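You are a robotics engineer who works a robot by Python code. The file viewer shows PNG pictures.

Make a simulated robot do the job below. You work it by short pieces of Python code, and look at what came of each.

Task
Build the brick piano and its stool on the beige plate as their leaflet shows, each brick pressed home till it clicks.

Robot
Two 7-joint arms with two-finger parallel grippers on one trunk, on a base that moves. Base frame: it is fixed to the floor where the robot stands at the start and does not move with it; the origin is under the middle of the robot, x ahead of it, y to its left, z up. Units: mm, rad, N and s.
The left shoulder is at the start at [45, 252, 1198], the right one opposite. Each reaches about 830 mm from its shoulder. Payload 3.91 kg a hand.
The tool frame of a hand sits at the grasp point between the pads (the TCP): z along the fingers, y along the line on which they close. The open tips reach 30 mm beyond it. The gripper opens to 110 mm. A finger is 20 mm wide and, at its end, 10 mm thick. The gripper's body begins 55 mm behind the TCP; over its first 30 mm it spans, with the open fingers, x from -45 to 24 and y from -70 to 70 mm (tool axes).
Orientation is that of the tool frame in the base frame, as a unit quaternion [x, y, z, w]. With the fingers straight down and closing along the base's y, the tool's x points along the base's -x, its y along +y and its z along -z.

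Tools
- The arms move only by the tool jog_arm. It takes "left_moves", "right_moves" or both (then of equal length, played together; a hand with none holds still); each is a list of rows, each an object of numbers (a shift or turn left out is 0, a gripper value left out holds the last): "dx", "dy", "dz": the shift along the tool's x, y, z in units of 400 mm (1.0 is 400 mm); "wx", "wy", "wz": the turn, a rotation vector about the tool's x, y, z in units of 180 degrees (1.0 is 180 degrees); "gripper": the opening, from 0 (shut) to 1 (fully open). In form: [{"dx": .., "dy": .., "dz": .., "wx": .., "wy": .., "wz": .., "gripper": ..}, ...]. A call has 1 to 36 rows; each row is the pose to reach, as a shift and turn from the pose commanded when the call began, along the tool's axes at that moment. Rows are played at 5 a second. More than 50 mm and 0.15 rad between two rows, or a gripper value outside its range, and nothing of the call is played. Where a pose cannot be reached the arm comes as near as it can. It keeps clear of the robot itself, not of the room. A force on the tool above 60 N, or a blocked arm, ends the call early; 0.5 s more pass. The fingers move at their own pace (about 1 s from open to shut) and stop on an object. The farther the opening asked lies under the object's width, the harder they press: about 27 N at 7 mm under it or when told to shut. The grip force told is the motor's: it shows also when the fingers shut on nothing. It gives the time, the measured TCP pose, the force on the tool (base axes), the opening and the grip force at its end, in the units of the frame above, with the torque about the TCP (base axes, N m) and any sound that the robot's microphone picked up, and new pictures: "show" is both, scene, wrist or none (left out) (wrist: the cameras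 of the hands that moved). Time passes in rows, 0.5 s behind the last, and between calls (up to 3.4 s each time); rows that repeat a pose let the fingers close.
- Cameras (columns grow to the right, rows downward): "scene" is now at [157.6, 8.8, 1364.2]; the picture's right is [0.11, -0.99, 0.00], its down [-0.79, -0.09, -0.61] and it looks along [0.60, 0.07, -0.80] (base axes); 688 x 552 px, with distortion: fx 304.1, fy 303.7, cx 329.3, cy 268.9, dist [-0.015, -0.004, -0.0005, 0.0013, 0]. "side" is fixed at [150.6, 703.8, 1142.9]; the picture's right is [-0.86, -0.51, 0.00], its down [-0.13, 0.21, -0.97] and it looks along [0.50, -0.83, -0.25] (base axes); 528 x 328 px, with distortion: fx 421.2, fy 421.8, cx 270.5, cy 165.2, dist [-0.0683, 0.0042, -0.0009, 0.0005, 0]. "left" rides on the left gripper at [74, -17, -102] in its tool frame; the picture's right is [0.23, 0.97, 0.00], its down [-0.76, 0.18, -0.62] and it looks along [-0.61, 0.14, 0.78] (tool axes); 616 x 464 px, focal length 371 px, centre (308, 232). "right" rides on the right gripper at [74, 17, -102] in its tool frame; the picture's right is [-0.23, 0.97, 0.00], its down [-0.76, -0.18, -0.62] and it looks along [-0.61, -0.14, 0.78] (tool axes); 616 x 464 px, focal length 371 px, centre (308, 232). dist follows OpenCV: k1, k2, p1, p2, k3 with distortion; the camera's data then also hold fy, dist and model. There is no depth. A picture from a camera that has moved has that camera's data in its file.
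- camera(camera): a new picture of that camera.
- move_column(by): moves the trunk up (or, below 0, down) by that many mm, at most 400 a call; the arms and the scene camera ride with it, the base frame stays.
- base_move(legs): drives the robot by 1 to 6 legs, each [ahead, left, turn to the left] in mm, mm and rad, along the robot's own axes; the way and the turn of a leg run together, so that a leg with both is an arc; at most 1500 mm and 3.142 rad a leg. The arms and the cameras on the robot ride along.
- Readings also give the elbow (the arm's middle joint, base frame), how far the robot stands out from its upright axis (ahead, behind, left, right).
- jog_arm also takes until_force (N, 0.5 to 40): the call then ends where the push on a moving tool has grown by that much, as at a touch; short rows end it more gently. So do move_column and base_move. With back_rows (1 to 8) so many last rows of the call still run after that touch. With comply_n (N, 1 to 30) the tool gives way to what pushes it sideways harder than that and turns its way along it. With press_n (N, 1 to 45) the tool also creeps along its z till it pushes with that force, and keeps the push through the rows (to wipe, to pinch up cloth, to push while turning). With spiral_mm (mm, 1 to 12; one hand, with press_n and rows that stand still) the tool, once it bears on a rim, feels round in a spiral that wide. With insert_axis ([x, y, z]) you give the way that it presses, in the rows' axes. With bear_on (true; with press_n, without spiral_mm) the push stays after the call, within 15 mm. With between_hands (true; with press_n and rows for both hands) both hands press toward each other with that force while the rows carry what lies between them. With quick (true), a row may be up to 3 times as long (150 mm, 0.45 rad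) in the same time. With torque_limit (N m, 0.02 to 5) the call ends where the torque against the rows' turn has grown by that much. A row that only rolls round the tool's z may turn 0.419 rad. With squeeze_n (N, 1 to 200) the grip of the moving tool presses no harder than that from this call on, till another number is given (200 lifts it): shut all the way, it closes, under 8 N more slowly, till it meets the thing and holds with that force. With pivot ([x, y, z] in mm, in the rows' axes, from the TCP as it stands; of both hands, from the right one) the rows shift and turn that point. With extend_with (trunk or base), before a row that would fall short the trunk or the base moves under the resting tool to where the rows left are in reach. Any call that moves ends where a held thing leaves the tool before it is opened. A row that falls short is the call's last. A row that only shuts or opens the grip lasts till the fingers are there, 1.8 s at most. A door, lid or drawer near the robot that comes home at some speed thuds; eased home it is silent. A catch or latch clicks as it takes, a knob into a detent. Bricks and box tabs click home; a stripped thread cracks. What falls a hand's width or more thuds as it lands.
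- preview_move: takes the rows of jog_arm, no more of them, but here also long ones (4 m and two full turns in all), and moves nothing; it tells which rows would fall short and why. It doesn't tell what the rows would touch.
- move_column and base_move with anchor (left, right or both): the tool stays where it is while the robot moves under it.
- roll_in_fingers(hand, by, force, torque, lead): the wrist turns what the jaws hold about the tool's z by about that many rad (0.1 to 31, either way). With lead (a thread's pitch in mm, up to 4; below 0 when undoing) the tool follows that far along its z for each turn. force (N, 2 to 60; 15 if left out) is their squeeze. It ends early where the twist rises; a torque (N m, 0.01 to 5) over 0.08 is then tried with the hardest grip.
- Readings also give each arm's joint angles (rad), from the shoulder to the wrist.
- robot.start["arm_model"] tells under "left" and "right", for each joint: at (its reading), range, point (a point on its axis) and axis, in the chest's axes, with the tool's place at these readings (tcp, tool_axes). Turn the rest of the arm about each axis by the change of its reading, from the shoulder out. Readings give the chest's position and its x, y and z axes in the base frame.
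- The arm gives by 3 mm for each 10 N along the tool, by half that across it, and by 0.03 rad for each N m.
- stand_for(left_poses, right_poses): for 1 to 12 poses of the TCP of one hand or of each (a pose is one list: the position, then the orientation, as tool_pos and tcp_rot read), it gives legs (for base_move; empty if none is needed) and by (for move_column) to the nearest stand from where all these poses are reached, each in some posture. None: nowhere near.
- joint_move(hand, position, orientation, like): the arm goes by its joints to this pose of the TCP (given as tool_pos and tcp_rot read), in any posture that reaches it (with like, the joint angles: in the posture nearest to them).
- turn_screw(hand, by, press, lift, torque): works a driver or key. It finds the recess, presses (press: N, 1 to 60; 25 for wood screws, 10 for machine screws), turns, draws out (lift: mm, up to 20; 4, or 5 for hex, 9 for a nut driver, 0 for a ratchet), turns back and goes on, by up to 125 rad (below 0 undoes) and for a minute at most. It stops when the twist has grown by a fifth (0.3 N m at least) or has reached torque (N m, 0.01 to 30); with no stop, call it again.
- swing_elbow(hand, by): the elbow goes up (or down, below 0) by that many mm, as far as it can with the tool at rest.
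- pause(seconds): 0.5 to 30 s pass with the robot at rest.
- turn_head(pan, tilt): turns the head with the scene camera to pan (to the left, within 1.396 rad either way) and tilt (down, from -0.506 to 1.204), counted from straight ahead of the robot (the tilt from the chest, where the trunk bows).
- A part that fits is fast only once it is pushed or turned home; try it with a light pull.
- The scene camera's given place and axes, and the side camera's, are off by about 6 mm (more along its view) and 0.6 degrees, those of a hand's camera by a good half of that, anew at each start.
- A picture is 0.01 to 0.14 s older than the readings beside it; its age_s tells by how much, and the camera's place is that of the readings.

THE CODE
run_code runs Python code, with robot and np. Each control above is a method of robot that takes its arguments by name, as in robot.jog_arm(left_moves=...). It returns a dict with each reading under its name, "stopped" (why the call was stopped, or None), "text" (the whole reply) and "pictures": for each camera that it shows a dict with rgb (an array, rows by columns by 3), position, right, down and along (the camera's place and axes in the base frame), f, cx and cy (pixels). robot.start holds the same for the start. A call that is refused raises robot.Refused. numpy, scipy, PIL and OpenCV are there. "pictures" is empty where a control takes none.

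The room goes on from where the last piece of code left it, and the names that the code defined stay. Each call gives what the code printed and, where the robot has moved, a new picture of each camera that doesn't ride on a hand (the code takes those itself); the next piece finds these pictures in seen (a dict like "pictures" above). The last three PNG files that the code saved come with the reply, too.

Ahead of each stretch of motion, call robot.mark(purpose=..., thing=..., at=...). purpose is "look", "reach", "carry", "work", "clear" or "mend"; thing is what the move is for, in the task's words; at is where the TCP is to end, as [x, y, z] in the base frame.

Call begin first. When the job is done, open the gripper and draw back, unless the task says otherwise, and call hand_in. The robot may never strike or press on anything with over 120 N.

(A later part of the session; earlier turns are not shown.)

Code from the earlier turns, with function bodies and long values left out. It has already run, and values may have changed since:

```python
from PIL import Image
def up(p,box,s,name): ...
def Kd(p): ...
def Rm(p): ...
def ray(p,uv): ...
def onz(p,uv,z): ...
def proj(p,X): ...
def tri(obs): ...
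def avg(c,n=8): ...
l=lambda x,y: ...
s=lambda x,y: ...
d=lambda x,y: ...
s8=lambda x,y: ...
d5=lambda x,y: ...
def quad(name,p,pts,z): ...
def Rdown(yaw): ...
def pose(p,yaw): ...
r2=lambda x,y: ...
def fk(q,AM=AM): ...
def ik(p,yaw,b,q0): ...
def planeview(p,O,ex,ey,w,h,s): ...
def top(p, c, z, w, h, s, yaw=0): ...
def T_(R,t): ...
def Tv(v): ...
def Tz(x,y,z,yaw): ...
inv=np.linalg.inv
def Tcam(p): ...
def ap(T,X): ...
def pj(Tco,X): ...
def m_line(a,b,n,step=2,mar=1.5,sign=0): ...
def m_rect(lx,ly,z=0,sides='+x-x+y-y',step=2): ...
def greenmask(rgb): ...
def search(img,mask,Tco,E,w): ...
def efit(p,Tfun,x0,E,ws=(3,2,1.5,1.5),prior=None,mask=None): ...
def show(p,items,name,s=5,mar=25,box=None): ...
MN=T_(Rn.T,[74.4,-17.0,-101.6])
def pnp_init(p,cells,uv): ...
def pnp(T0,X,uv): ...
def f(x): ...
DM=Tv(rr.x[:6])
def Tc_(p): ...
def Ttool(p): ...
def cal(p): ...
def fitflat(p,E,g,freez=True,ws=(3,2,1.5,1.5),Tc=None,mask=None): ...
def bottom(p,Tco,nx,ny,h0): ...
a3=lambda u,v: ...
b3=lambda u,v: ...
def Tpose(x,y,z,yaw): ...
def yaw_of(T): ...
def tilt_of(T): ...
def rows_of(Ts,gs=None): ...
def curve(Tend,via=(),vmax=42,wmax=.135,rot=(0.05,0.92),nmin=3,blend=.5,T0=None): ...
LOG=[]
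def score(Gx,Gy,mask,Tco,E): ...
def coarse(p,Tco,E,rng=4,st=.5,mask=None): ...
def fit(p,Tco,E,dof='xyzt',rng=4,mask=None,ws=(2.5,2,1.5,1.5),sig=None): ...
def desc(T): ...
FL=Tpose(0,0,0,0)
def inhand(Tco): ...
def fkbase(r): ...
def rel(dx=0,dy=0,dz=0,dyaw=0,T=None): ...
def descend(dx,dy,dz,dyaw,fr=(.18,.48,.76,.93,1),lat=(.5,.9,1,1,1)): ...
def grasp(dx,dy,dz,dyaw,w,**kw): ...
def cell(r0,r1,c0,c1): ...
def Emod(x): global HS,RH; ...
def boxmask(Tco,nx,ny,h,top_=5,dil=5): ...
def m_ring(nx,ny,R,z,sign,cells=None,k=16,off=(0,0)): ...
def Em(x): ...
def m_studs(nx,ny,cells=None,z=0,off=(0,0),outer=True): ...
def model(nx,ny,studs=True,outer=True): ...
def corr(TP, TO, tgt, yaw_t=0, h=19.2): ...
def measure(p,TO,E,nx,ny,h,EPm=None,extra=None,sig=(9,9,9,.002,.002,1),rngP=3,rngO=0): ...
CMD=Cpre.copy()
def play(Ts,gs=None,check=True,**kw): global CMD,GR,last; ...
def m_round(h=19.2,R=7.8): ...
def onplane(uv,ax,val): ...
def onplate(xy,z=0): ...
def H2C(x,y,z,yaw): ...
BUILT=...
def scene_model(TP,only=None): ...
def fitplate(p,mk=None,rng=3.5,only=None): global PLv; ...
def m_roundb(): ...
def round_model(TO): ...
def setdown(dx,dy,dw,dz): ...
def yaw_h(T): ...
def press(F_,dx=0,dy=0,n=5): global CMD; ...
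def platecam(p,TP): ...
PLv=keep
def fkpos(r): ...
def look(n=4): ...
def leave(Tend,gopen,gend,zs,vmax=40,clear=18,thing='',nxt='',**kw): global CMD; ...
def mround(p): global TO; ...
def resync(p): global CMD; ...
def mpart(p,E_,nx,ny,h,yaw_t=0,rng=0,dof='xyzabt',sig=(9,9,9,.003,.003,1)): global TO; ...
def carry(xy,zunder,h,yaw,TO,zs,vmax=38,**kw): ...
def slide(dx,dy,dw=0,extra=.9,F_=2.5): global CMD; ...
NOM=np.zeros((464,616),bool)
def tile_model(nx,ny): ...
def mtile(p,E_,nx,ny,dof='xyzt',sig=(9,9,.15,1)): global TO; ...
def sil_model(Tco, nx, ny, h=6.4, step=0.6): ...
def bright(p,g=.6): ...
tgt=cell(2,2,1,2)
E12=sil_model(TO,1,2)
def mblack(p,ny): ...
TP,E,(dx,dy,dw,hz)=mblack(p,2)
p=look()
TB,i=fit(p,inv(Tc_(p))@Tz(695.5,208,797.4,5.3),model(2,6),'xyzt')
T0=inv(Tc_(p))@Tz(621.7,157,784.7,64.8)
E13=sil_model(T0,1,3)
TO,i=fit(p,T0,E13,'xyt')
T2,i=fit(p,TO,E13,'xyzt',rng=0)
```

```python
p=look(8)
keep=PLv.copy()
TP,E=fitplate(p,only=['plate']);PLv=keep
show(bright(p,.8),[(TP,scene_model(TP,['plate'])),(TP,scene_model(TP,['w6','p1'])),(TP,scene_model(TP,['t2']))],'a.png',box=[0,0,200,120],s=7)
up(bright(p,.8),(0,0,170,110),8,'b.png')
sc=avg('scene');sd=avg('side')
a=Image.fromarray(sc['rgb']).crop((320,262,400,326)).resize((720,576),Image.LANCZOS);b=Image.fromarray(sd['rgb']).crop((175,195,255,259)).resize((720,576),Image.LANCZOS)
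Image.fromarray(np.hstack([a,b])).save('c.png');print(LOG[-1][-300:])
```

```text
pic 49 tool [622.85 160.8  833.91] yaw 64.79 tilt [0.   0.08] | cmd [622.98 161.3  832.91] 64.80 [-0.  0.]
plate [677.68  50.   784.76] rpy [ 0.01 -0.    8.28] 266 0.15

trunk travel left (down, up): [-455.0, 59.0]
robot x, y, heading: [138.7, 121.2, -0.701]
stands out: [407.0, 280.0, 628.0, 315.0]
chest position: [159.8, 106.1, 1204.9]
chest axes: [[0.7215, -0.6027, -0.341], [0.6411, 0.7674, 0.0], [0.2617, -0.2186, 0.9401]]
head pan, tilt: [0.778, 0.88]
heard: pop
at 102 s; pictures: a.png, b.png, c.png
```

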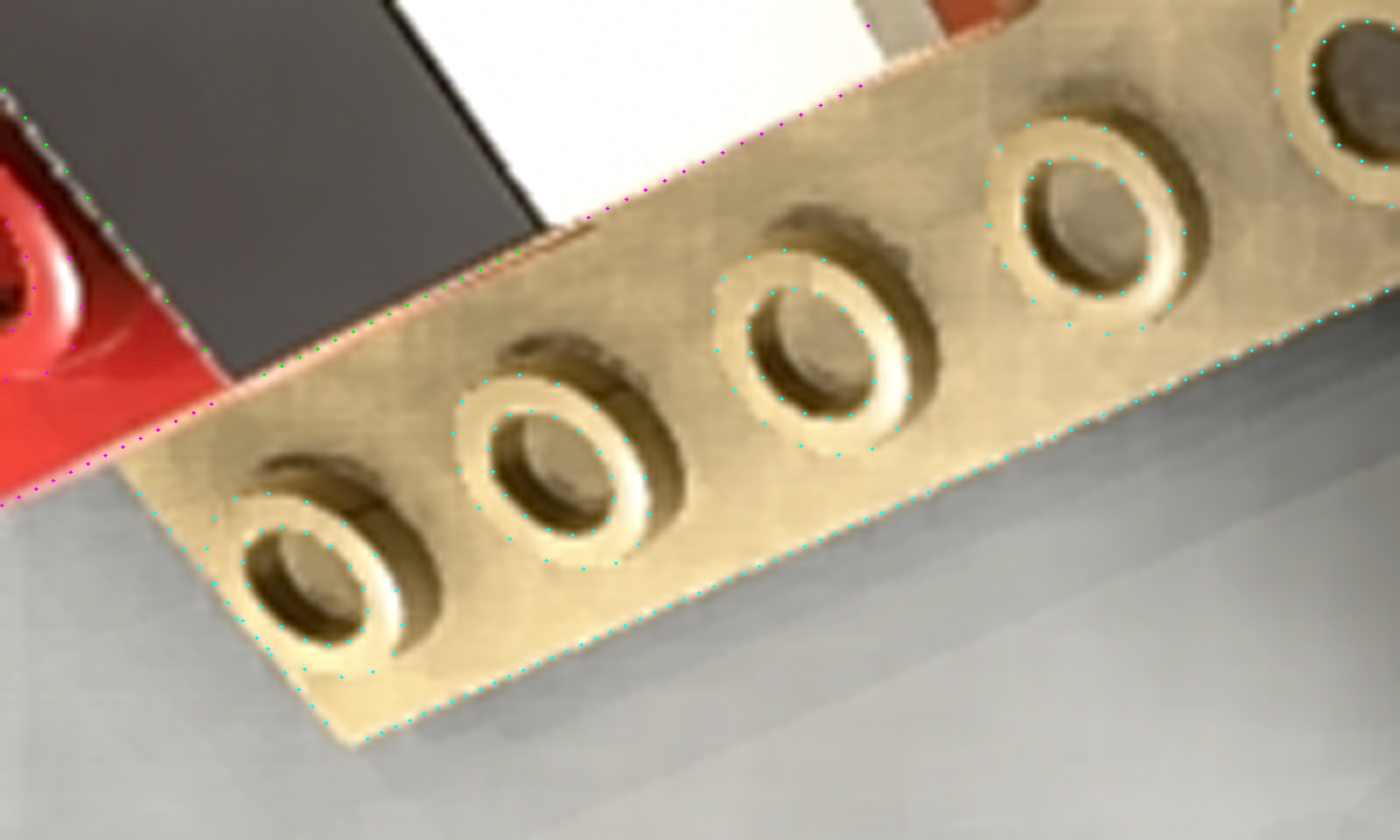

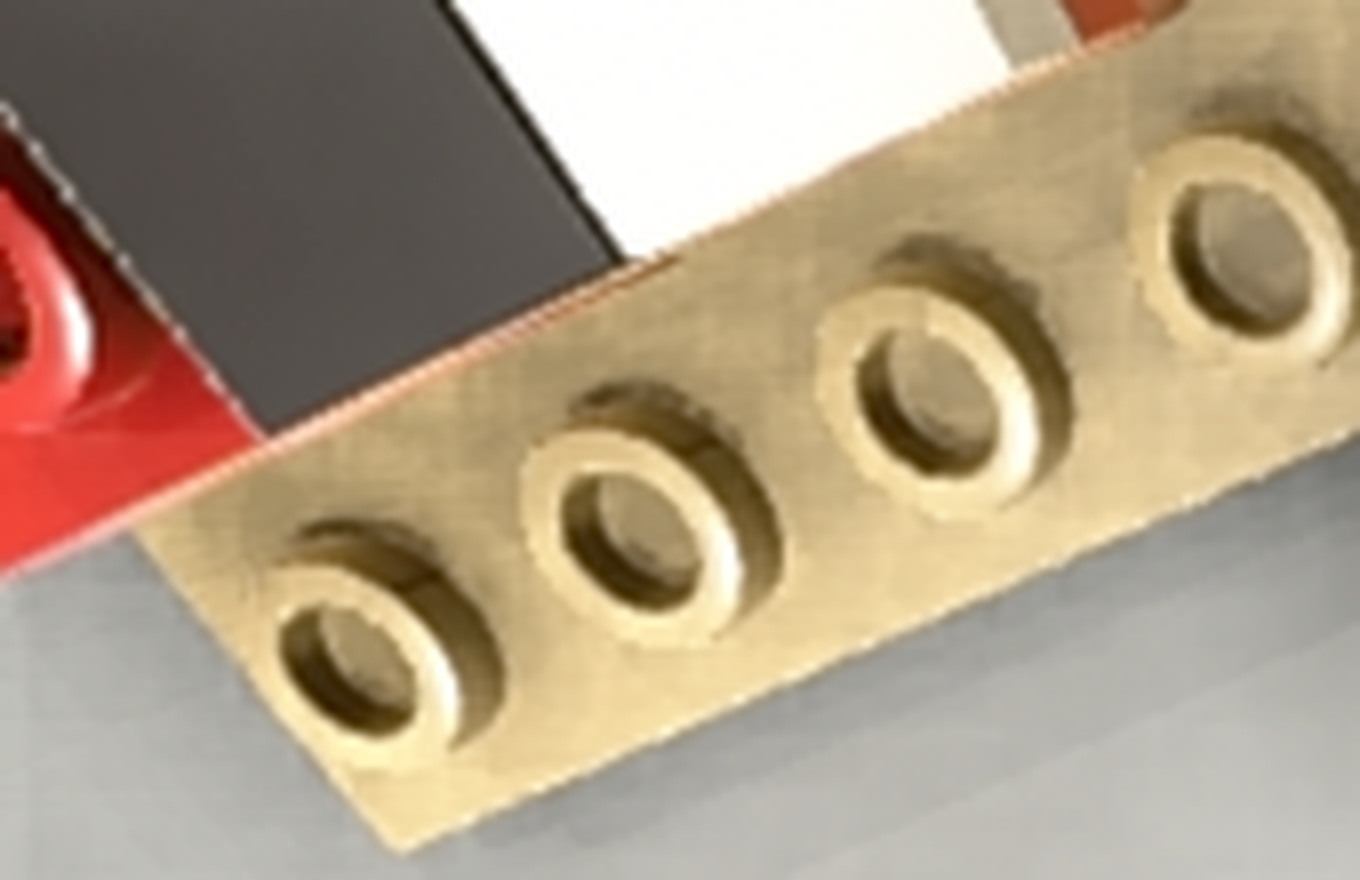

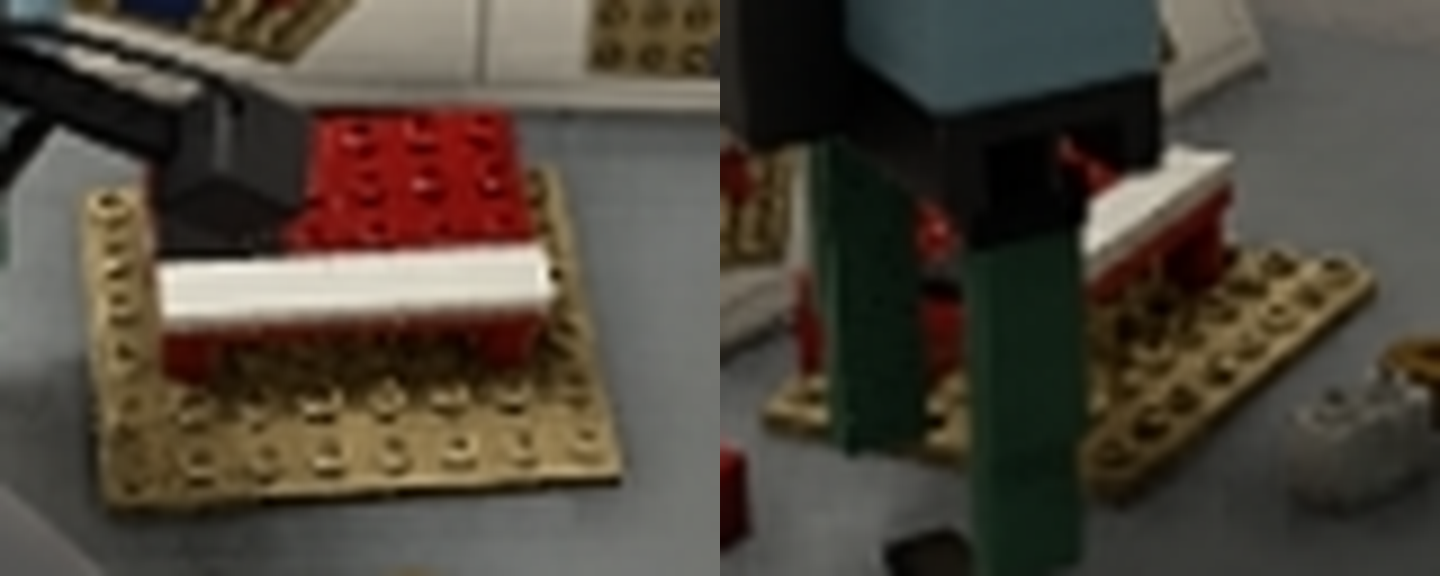

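```python
def zcheck(p,TP,names,mk=None):
    for n in names:
        b=[c for c in BUILT if c['n']==n][0]
        E=scene_model(TP,[n])
        if not b['studs']:
            E=model(b['nx'],b['ny'],False);E[:,:3]+=[*b['c'],b['z']]
        try:
            x,i=efit(p,lambda x:TP@Tz(0,0,x[0],0),[0],E,ws=(3,2,1.5),mask=mk);print(n,'dz %.2f'%x[0],i['n'],i['med'])
        except Exception as e: print(n,'not seen')
zcheck(p,TP,['p1','w6','t2'])
pc=platecam(p,TP)
Image.fromarray(np.hstack([top(pc,[8,42],32,24,60,16),top(pc,[8,42],25.6,24,60,16)])).save('a.png')
V=top(pc,[8,42],32,24,60,16).astype(float)[:,int((54-45)*16):int((54-41)*16)].mean((1,2))
print([(round(38-k/16,2),int(V[k])) for k in range(320,900,4) if abs(V[k]-V[k-4])>5])
```

```text
p1 dz 0.27 18 0.86
w6 dz 0.23 22 0.09
t2 dz 0.60 24 0.52
[(18.0, 56), (17.75, 42), (16.25, 63), (16.0, 105), (15.75, 88), (15.5, 57), (0.75, 73), (0.5, 44), (0.25, 17), (0.0, 102), (-0.25, 230), (-0.5, 254), (-4.5, 241), (-4.75, 235), (-5.0, 229), (-5.25, 223), (-5.5, 218), (-5.75, 212), (-6.0, 206), (-6.25, 200), (-6.5, 194), (-6.75, 188), (-7.0, 182), (-7.25, 176), (-7.5, 170), (-7.75, 164), (-8.0, 158), (-8.25, 153), (-8.5, 147), (-8.75, 141), (-9.0, 135), (-9.25, 129), (-9.5, 123), (-9.75, 117), (-10.0, 111), (-10.25, 105), (-10.5, 99), (-10.75, 93), (-11.0, 87), (-11.25, 82), (-11.5, 76), (-11.75, 70), (-12.0, 64), (-12.25, 58), (-12.5, 52), (-12.75, 46), (-13.0, 40), (-13.25, 34), (-13.5, 28), (-13.75, 23), (-14.0, 17), (-14.25, 11), (-14.5, 5)]
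at 102 s; pictures: a.png
```

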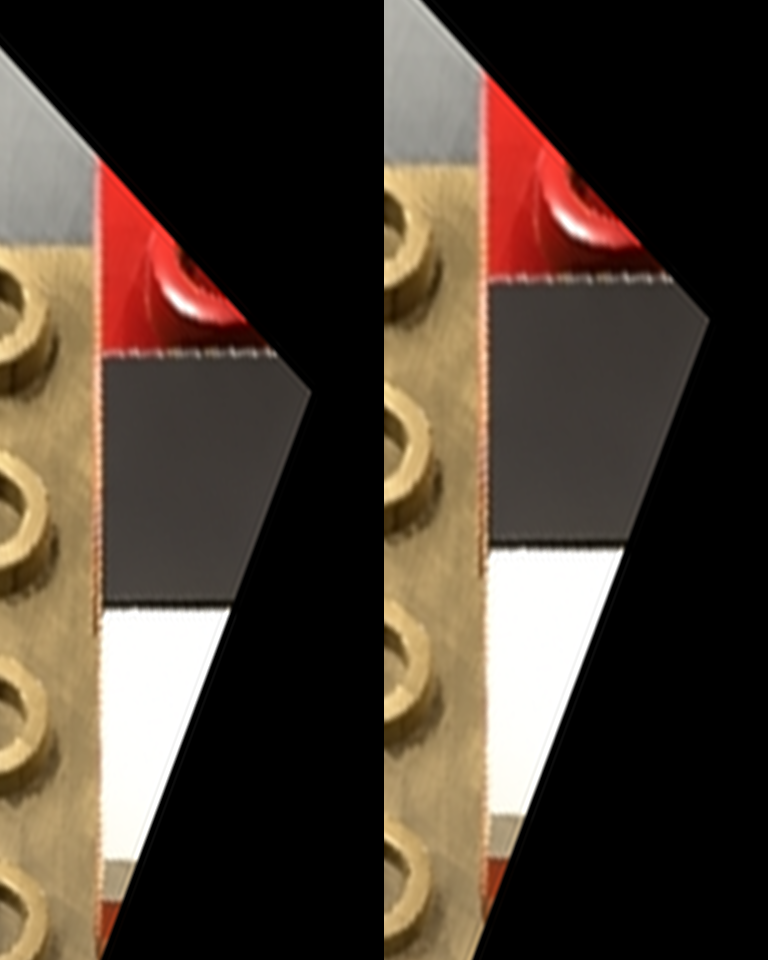

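```python
r=grasp(3.2,.5,-19.9,.4,47.6)
p=look()
keep=PLv.copy();TP,E=fitplate(p,only=['plate']);zt=(Tc_(p)@TP)[2,3];PLv=keep
T0=inv(Tc_(p))@Tz(622.2,160.7,(784.7+zt)/2,65.2);E13=sil_model(T0,1,3);E13[:,9]=0
TO,i=fit(p,T0,E13,'xyt',mask=NOM,rng=2);print(desc(Tc_(p)@TO),i['n'],i['med'],'hand',desc(inhand(TO)))
show(bright(p),[(TO,m_rect(15.6,47.6,step=2)),(TO,m_rect(15.6,47.6,-6.4,step=2))],'a.png',s=6,mar=35)
```

```text
time_s: 103.6 | left_tool_pos: [623.5, 165.1, 812.4] | left_contact_force: [0.0, 1.0, 0.2] | left_mean force: [0.04, -0.13, -0.12] | left_torque: [-0.01, 0.0, -0.01] | left_width: 46.8 | left_grasp_force: 24.0 | left_joint angles: [1.293, 1.243, -1.515, 2.11, 1.105, -1.225, 2.779]
pic 50 tool [622.65 164.32 813.6 ] yaw 65.17 tilt [0.05 0.19] | cmd [623.89 164.41 813.01] 65.20 [-0.  0.]
plate [677.45  49.67 784.72] rpy [ 0.02 -0.    8.24] 227 0.12
[620.81 160.93 784.71] rpy [ 0.    0.   64.99] 184 0.32 hand [ -3.94   0.23 -28.88] rpy [-0.04  0.19 -0.18]
at 104 s; pictures: scene, side, a.png
```

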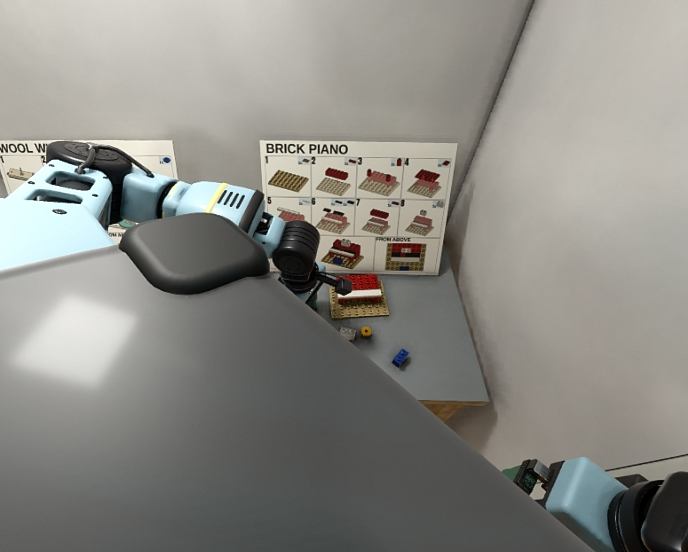

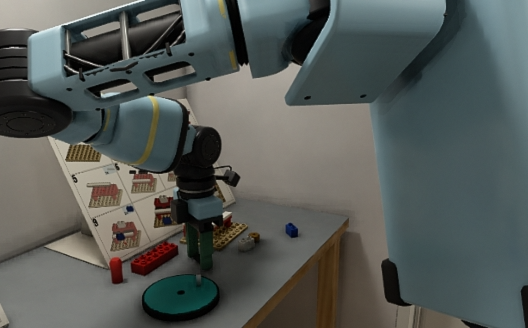

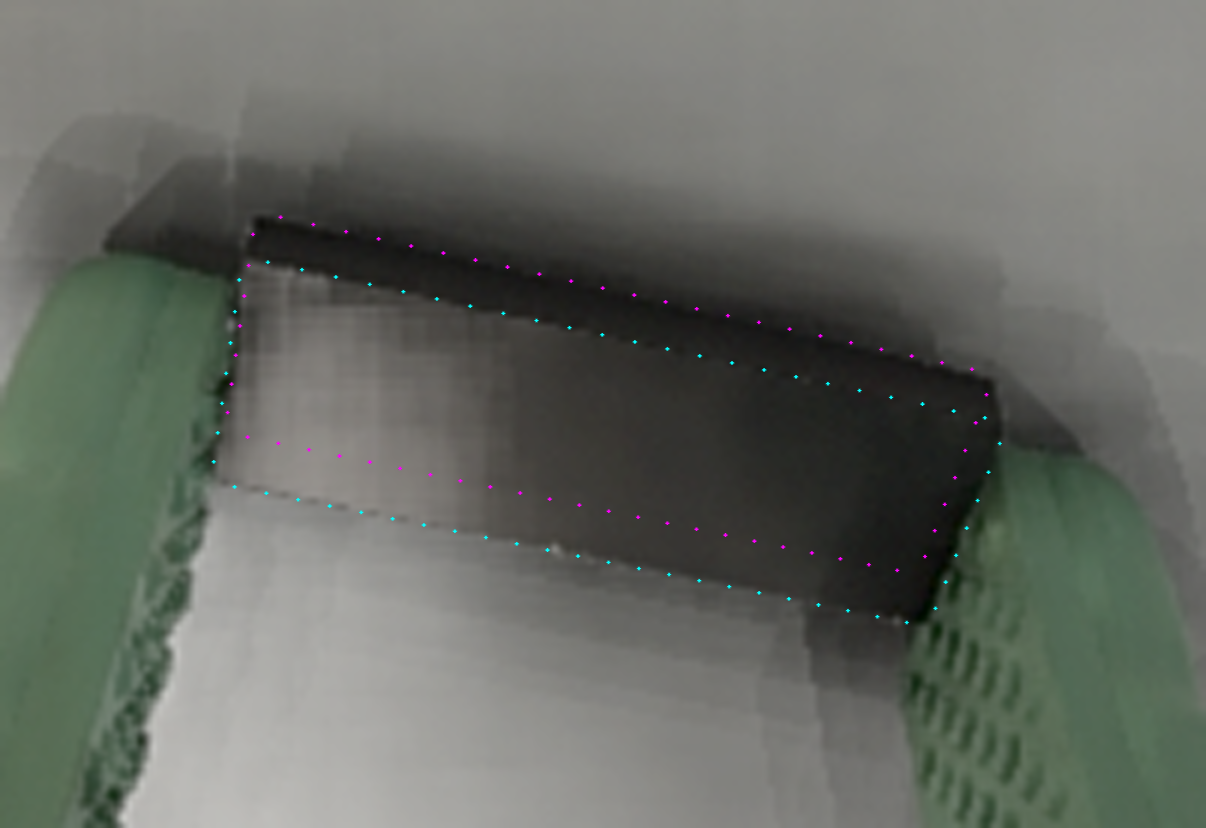

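```python
TO=H2C(-3.94,.17,-28.9,-.1)
tgt=cell(2,2,4,6);tg=onplate(tgt)
robot.mark(purpose="carry",thing="black 1x3 tile",at=[tg[0]+4,tg[1],848])
r=carry(tgt+[3.2,-1],25.6+10,6.4,PLv[3]+.1,TO,878,vmax=34)
p=look(8)
mk=greenmask(p['rgb'])|boxmask(TO,1,3,6.4,top_=.5)
TP,E=fitplate(p,mk,only=['plate']);zcheck(p,TP,['p1','p2','w6','t2'],mk)
TP,E,(dx,dy,dw,hz)=mblack(p,3)
show(bright(p,.7),[(TO,m_rect(15.6,47.6,step=2)),(TP,E)],'a.png',box=[180,20,560,290])
up(bright(p,.7),(220,60,540,280),4,'b.png')
```

```text
time_s: 106.5 | left_tool_pos: [696.8, 28.0, 853.7] | left_contact_force: [-0.5, -0.3, -0.6] | left_torque: [-0.03, 0.02, -0.01] | left_width: 46.8 | left_grasp_force: 23.7 | left_joint angles: [1.506, 0.867, -1.468, 1.688, 1.278, -1.393, 1.677]
pic 51 tool [695.    27.17 853.87] yaw 8.45 tilt [ 0.3 -0.1] | cmd [697.32  28.37 854.2 ] 8.40 [0. 0.]
plate [678.42  48.89 784.82] rpy [-0.04  0.03  8.29] 660 0.19
p1 dz -0.14 92 0.24
p2 dz 0.08 184 0.29
w6 dz 0.01 215 0.2
t2 dz -0.38 75 0.51
plate [678.42  48.87 784.79] rpy [-0.04  0.13  8.29] 1168 0.23
underside [  9.44 -23.82  33.76] err [1.44 0.18] dyaw -0.06
at 106 s; pictures: scene, side, a.png, b.png
```

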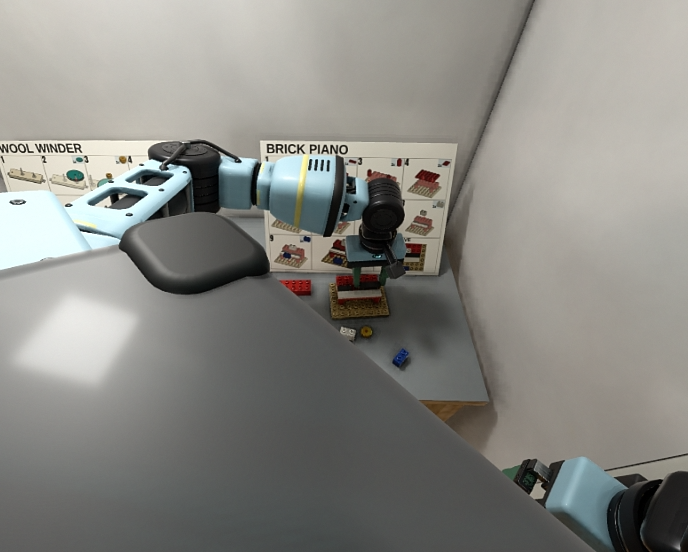

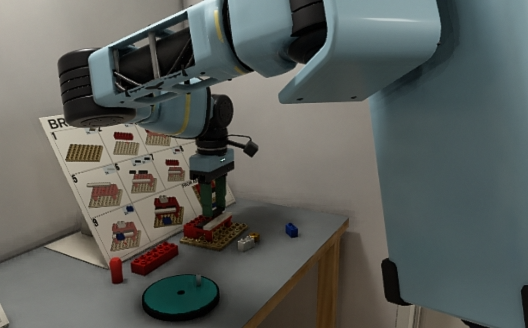

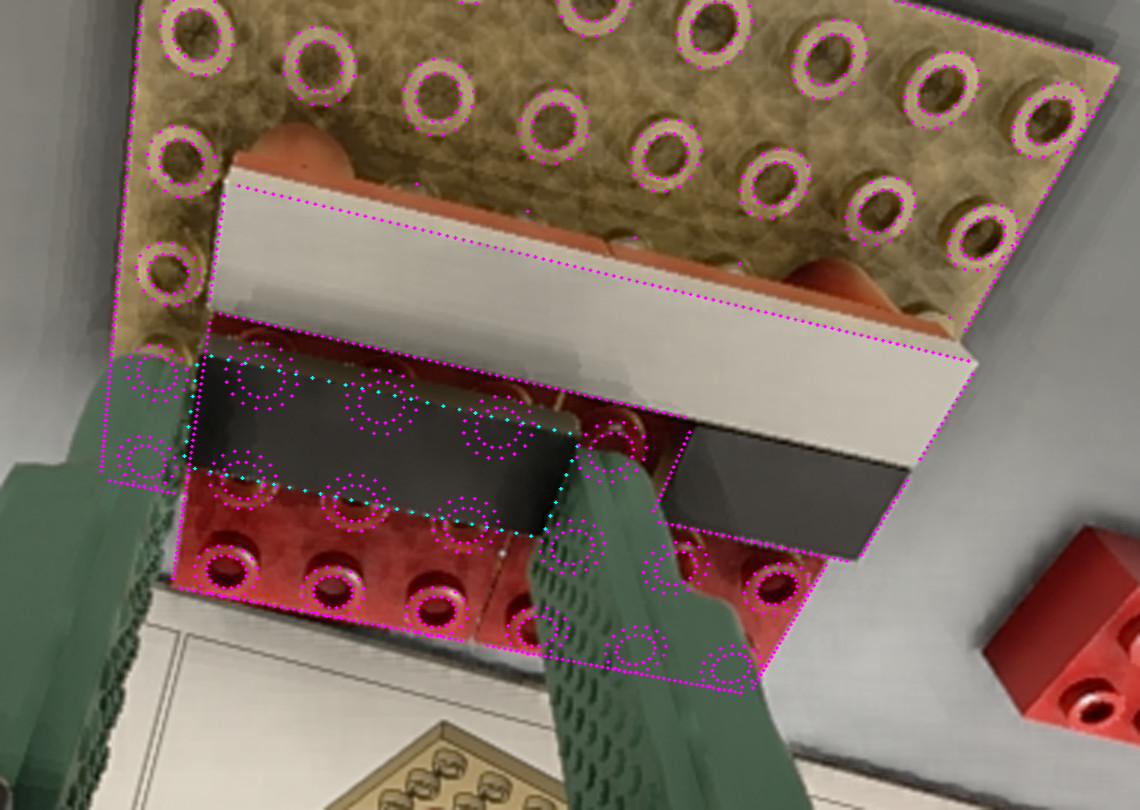

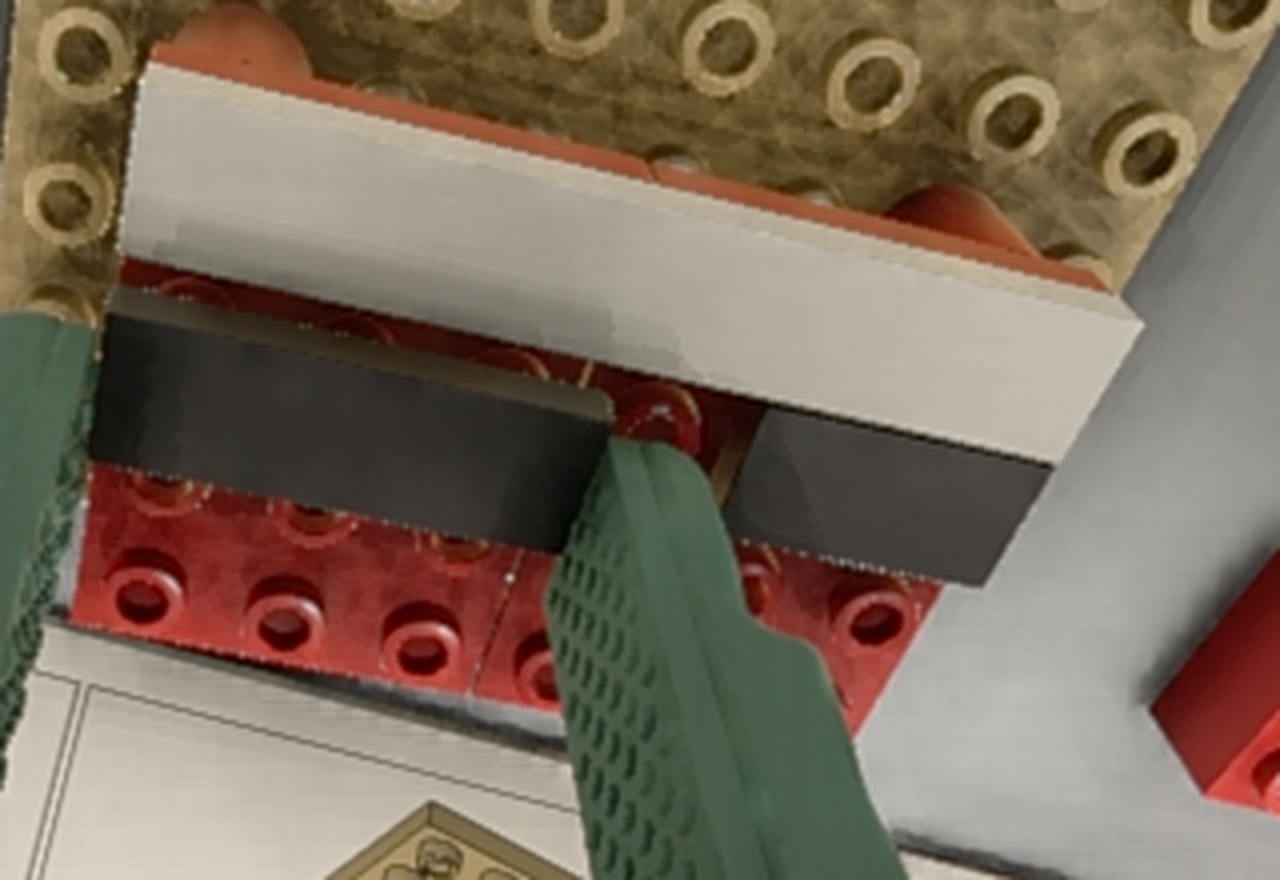

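```python
robot.mark(purpose="work",thing="black 1x3 tile",at=[695,27,848])
r=play([rel(-.2,-.15,-1.6),rel(-.5,-.15,-3.3),rel(-1.3,-.15,-4.7),rel(-1.5,-.15,-6)])
p=look()
TP,E,(dx,dy,dw,hz)=mblack(p,3)
if not(hz-25.6<3.5 and np.hypot(dx,dy)<.7):
    r=slide(dx,dy,dw)
    p=look();TP,E,(dx,dy,dw,hz)=mblack(p,3)
show(bright(p,.7),[(TO,m_rect(15.6,47.6,step=2)),(TP,E)],'a.png',box=[200,70,440,230],s=6)
```

```text
time_s: 107.4 | left_tool_pos: [695.9, 27.2, 848.3] | left_contact_force: [-1.7, 0.1, 1.8] | left_torque: [0.03, 0.05, 0.02] | left_width: 46.8 | left_grasp_force: 23.4 | left_joint angles: [1.496, 0.862, -1.47, 1.679, 1.272, -1.384, 1.677]
pic 52 tool [694.42  26.92 848.31] yaw 8.56 tilt [ 0.17 -0.11] | cmd [695.86  28.   848.2 ] 8.40 [0. 0.]
plate [678.83  48.92 784.65] rpy [-0.09  0.19  8.58] 1159 0.22
underside [  8.19 -24.04  28.33] err [ 0.19 -0.04] dyaw 0.12
at 107 s; pictures: scene, side, a.png
```

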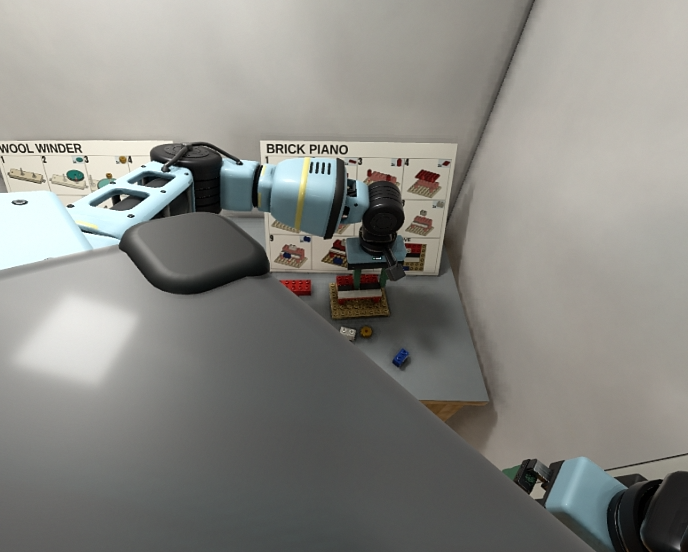

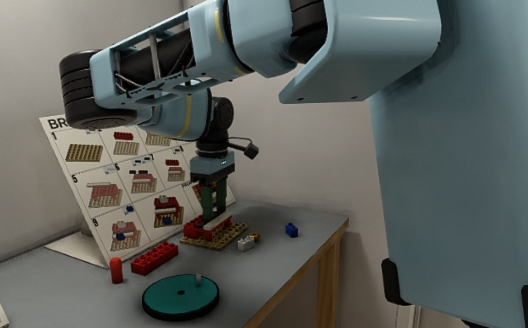

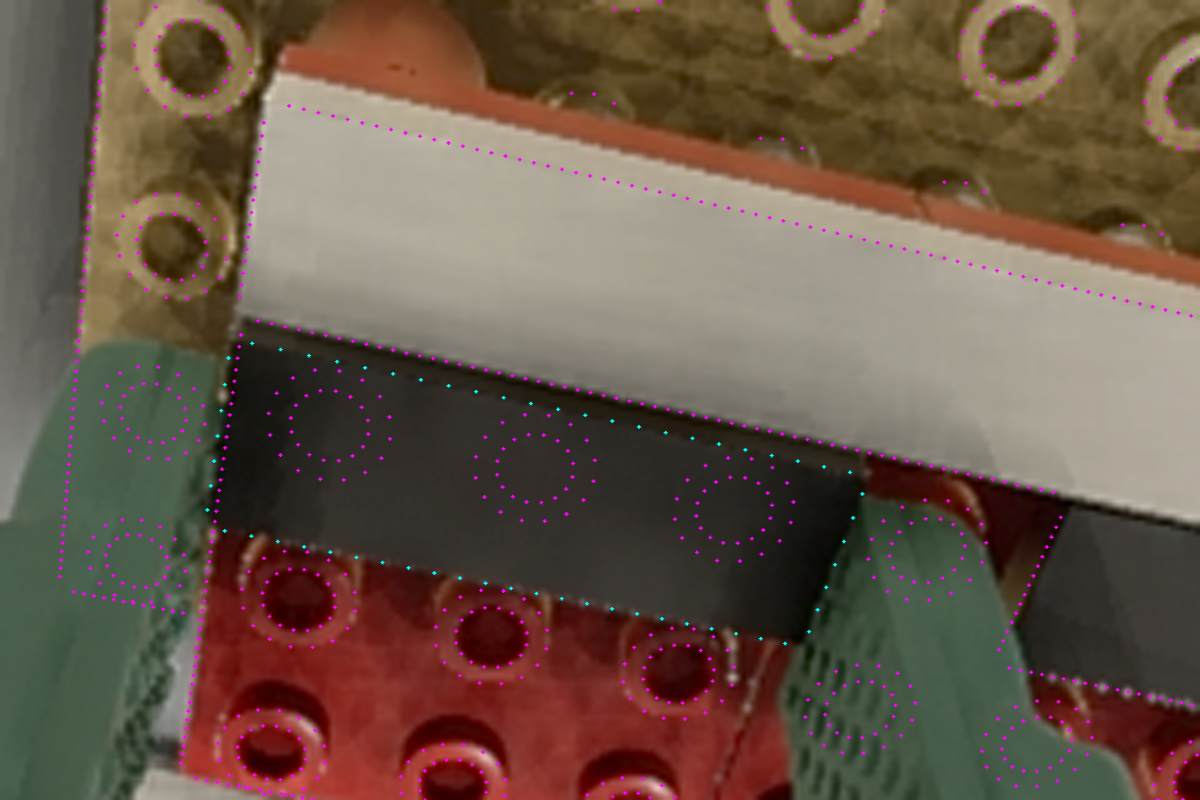

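```python
BUILT.append(dict(n='t3',c=cell(2,2,4,6),nx=1,ny=3,z=32,h=6.4,studs=False))
robot.mark(purpose="work",thing="black tiles",at=[691,55,849])
Ts=[CMD,rel(0,0,4),rel(0,1,8),rel(-.3,11,10),rel(-.6,23,9.5),rel(-.7,28,7.5),rel(-.7,28,5.5)]
r=play(Ts,[52]*len(Ts))
p=look()
TP,E=fitplate(p,only=['plate','p1','p2','w6']);zcheck(p,TP,['t2','t3']);H=inv(TP)@inv(FL@MN@DM);print('hand on plate',desc(H))
show(bright(p,.7),[(TP,E)],'a.png',box=[140,40,480,260],s=4)
```

```text
time_s: 109.3 | left_tool_pos: [690.9, 56.6, 851.9] | left_contact_force: [-0.5, -0.4, 0.7] | left_torque: [-0.01, -0.03, 0.01] | left_width: 52.0 | left_grasp_force: 0.1 | left_joint angles: [1.499, 0.949, -1.487, 1.77, 1.279, -1.368, 1.682]
pic 53 tool [689.77  54.76 853.48] yaw 8.54 tilt [ 0.19 -0.09] | cmd [691.08  55.6  853.7 ] 8.40 [0. 0.]
plate [678.43  48.16 784.76] rpy [0.   0.13 8.59] 1105 0.19
t2 dz -0.72 61 0.32
t3 dz -1.14 59 0.07
hand on plate [12.05  4.84 68.74] rpy [-0.12 -0.3  -0.05]
at 109 s; pictures: scene, side, a.png
```

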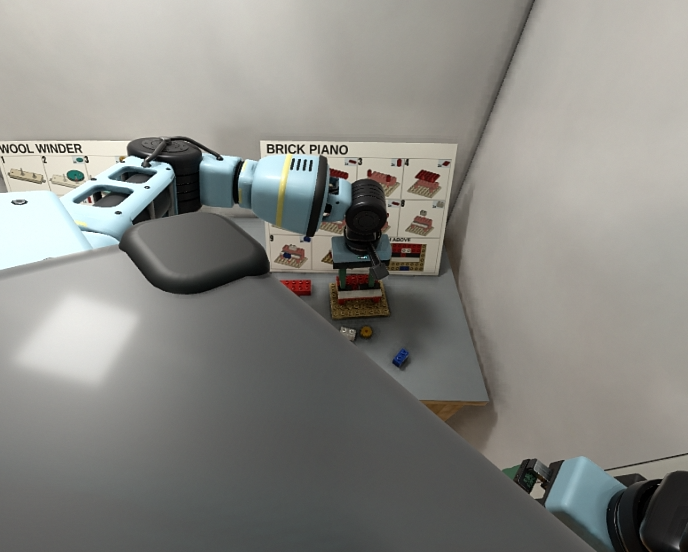

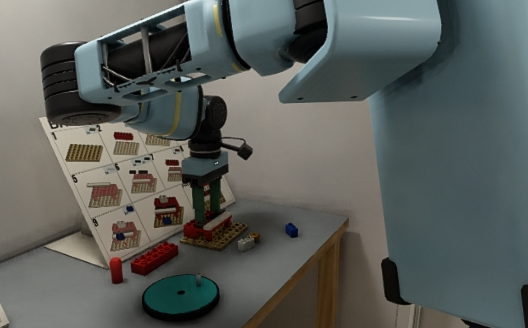

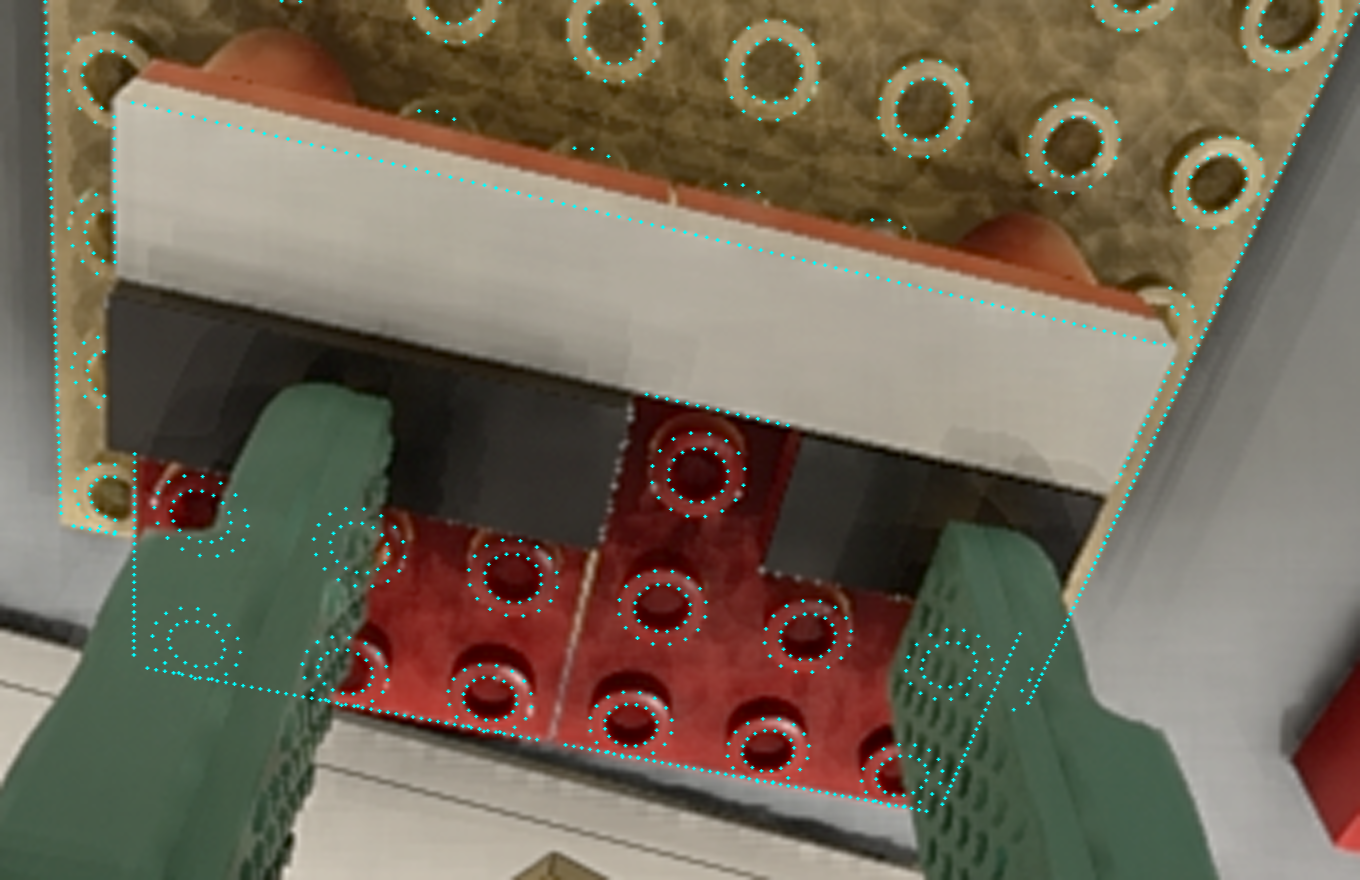

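```python
r=press(15,-1,-.8,4)
p=look();TP,E=fitplate(p,only=['plate','p1','p2','w6']);H=inv(TP)@inv(FL@MN@DM);print('hand on plate',desc(H))
r=press(36,0,0,4)
p=look();TP,E=fitplate(p,only=['plate','p1','p2','w6']);H=inv(TP)@inv(FL@MN@DM);print('hand on plate',desc(H))
up(bright(p,.7),(140,40,480,260),4,'a.png')
```

```text
time_s: 110.3 | left_tool_pos: [692.5, 54.3, 847.9] | left_contact_force: [1.0, 3.0, 15.4] | left_mean force: [0.25, 3.45, 12.11] | left_torque: [0.11, 0.07, -0.02] | left_width: 51.5 | left_grasp_force: 0.1 | left_joint angles: [1.489, 0.942, -1.485, 1.758, 1.269, -1.36, 1.682] | heard: click
pic 54 tool [691.46  52.95 849.84] yaw 8.49 tilt [ 0.28 -0.11] | cmd [690.2   54.66 840.86] 8.40 [0. 0.]
plate [679.92  46.64 785.37] rpy [0.12 0.17 8.47] 1077 0.2
hand on plate [12.15  4.68 64.49] rpy [-0.27 -0.44  0.02]
time_s: 111.3 | left_tool_pos: [692.4, 54.2, 847.5] | left_contact_force: [-0.8, 8.9, 36.4] | left_mean force: [-0.6, 6.79, 30.38] | left_torque: [0.29, 0.18, -0.03] | left_width: 51.7 | left_grasp_force: 0.0 | left_joint angles: [1.485, 0.937, -1.484, 1.747, 1.269, -1.363, 1.677] | heard: click
pic 55 tool [690.78  54.21 848.4 ] yaw 8.68 tilt [0.38 0.08] | cmd [690.2   54.66 832.9 ] 8.40 [0. 0.]
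plate [679.34  47.96 784.32] rpy [0.14 0.07 8.66] 1100 0.2
hand on plate [12.17  4.61 64.09] rpy [-0.11 -0.46  0.02]
at 111 s; pictures: scene, side, a.png
```

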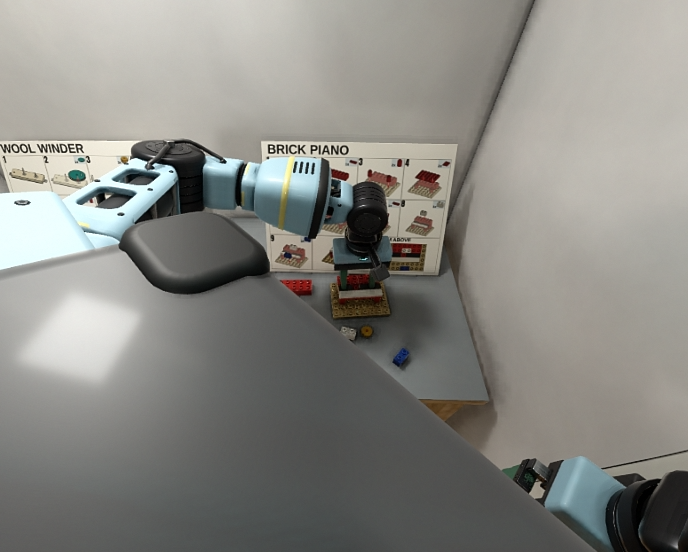

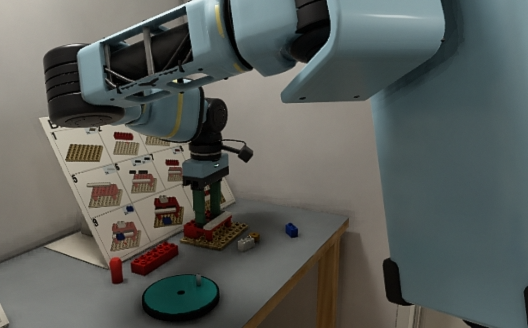

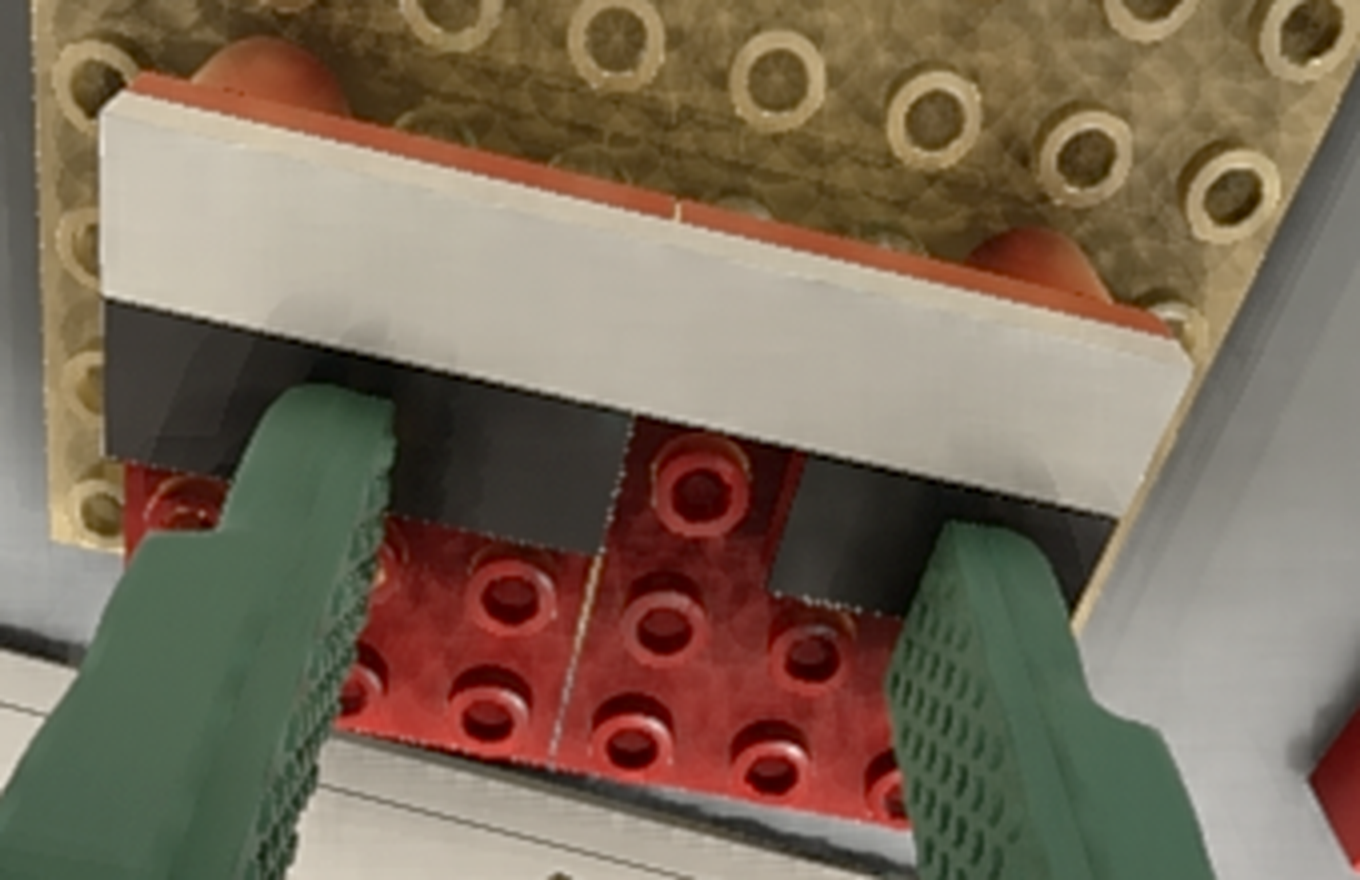

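```python
robot.mark(purpose="reach",thing="second red 2x6 brick",at=[694,208,820])
Tend=Tpose(694,208.5,848,-84.7)
Ts=curve(Tend,via=[[CMD[0,3],CMD[1,3],880],[694,208.5,880]],vmax=40,wmax=.14,rot=(.17,.92))
print(np.array([np.r_[T[:3,3],yaw_of(T)] for T in Ts]).round(0).tolist())
r=play(Ts,[None]*4+[47]*(len(Ts)-4))
p=look();resync(p)
E26=model(2,6)
TO,i=fit(p,inv(Tc_(p))@Tz(694,208,797.4,5.3),E26,'xyzt');print(desc(Tc_(p)@TO),i['n'],i['med'],'hand',desc(inhand(TO)))
show(p,[(TO,E26)],'a.png',box=[0,0,616,380])
```

```text
[[690.0, 55.0, 848.0, 8.0], [691.0, 67.0, 869.0, 6.0], [691.0, 82.0, 876.0, -1.0], [691.0, 94.0, 879.0, -9.0], [691.0, 105.0, 880.0, -16.0], [692.0, 115.0, 880.0, -23.0], [692.0, 125.0, 880.0, -31.0], [692.0, 135.0, 880.0, -38.0], [692.0, 145.0, 880.0, -46.0], [693.0, 155.0, 880.0, -53.0], [693.0, 165.0, 879.0, -60.0], [693.0, 176.0, 878.0, -68.0], [694.0, 188.0, 876.0, -75.0], [694.0, 201.0, 870.0, -82.0], [694.0, 208.0, 859.0, -85.0], [694.0, 208.0, 848.0, -85.0]]
time_s: 115.0 | left_tool_pos: [696.5, 209.5, 846.3] | left_contact_force: [-0.3, -0.8, -0.2] | left_torque: [0.01, 0.01, 0.02] | left_width: 47.1 | left_grasp_force: 0.1 | left_joint angles: [1.429, 1.374, -1.543, 1.974, 1.295, -1.199, -0.129]
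pic 56 tool [694.84 209.51 846.34] yaw -84.56 tilt [-0.09 -0.18] | cmd [694.  208.5 848. ] -84.70 [-0.  0.]
[692.29 207.27 797.02] rpy [0.   0.   5.44] 619 0.25 hand [  1.85  -2.66 -49.34] rpy [ 0.17 -0.11 89.99]
at 115 s; pictures: scene, side, a.png
```

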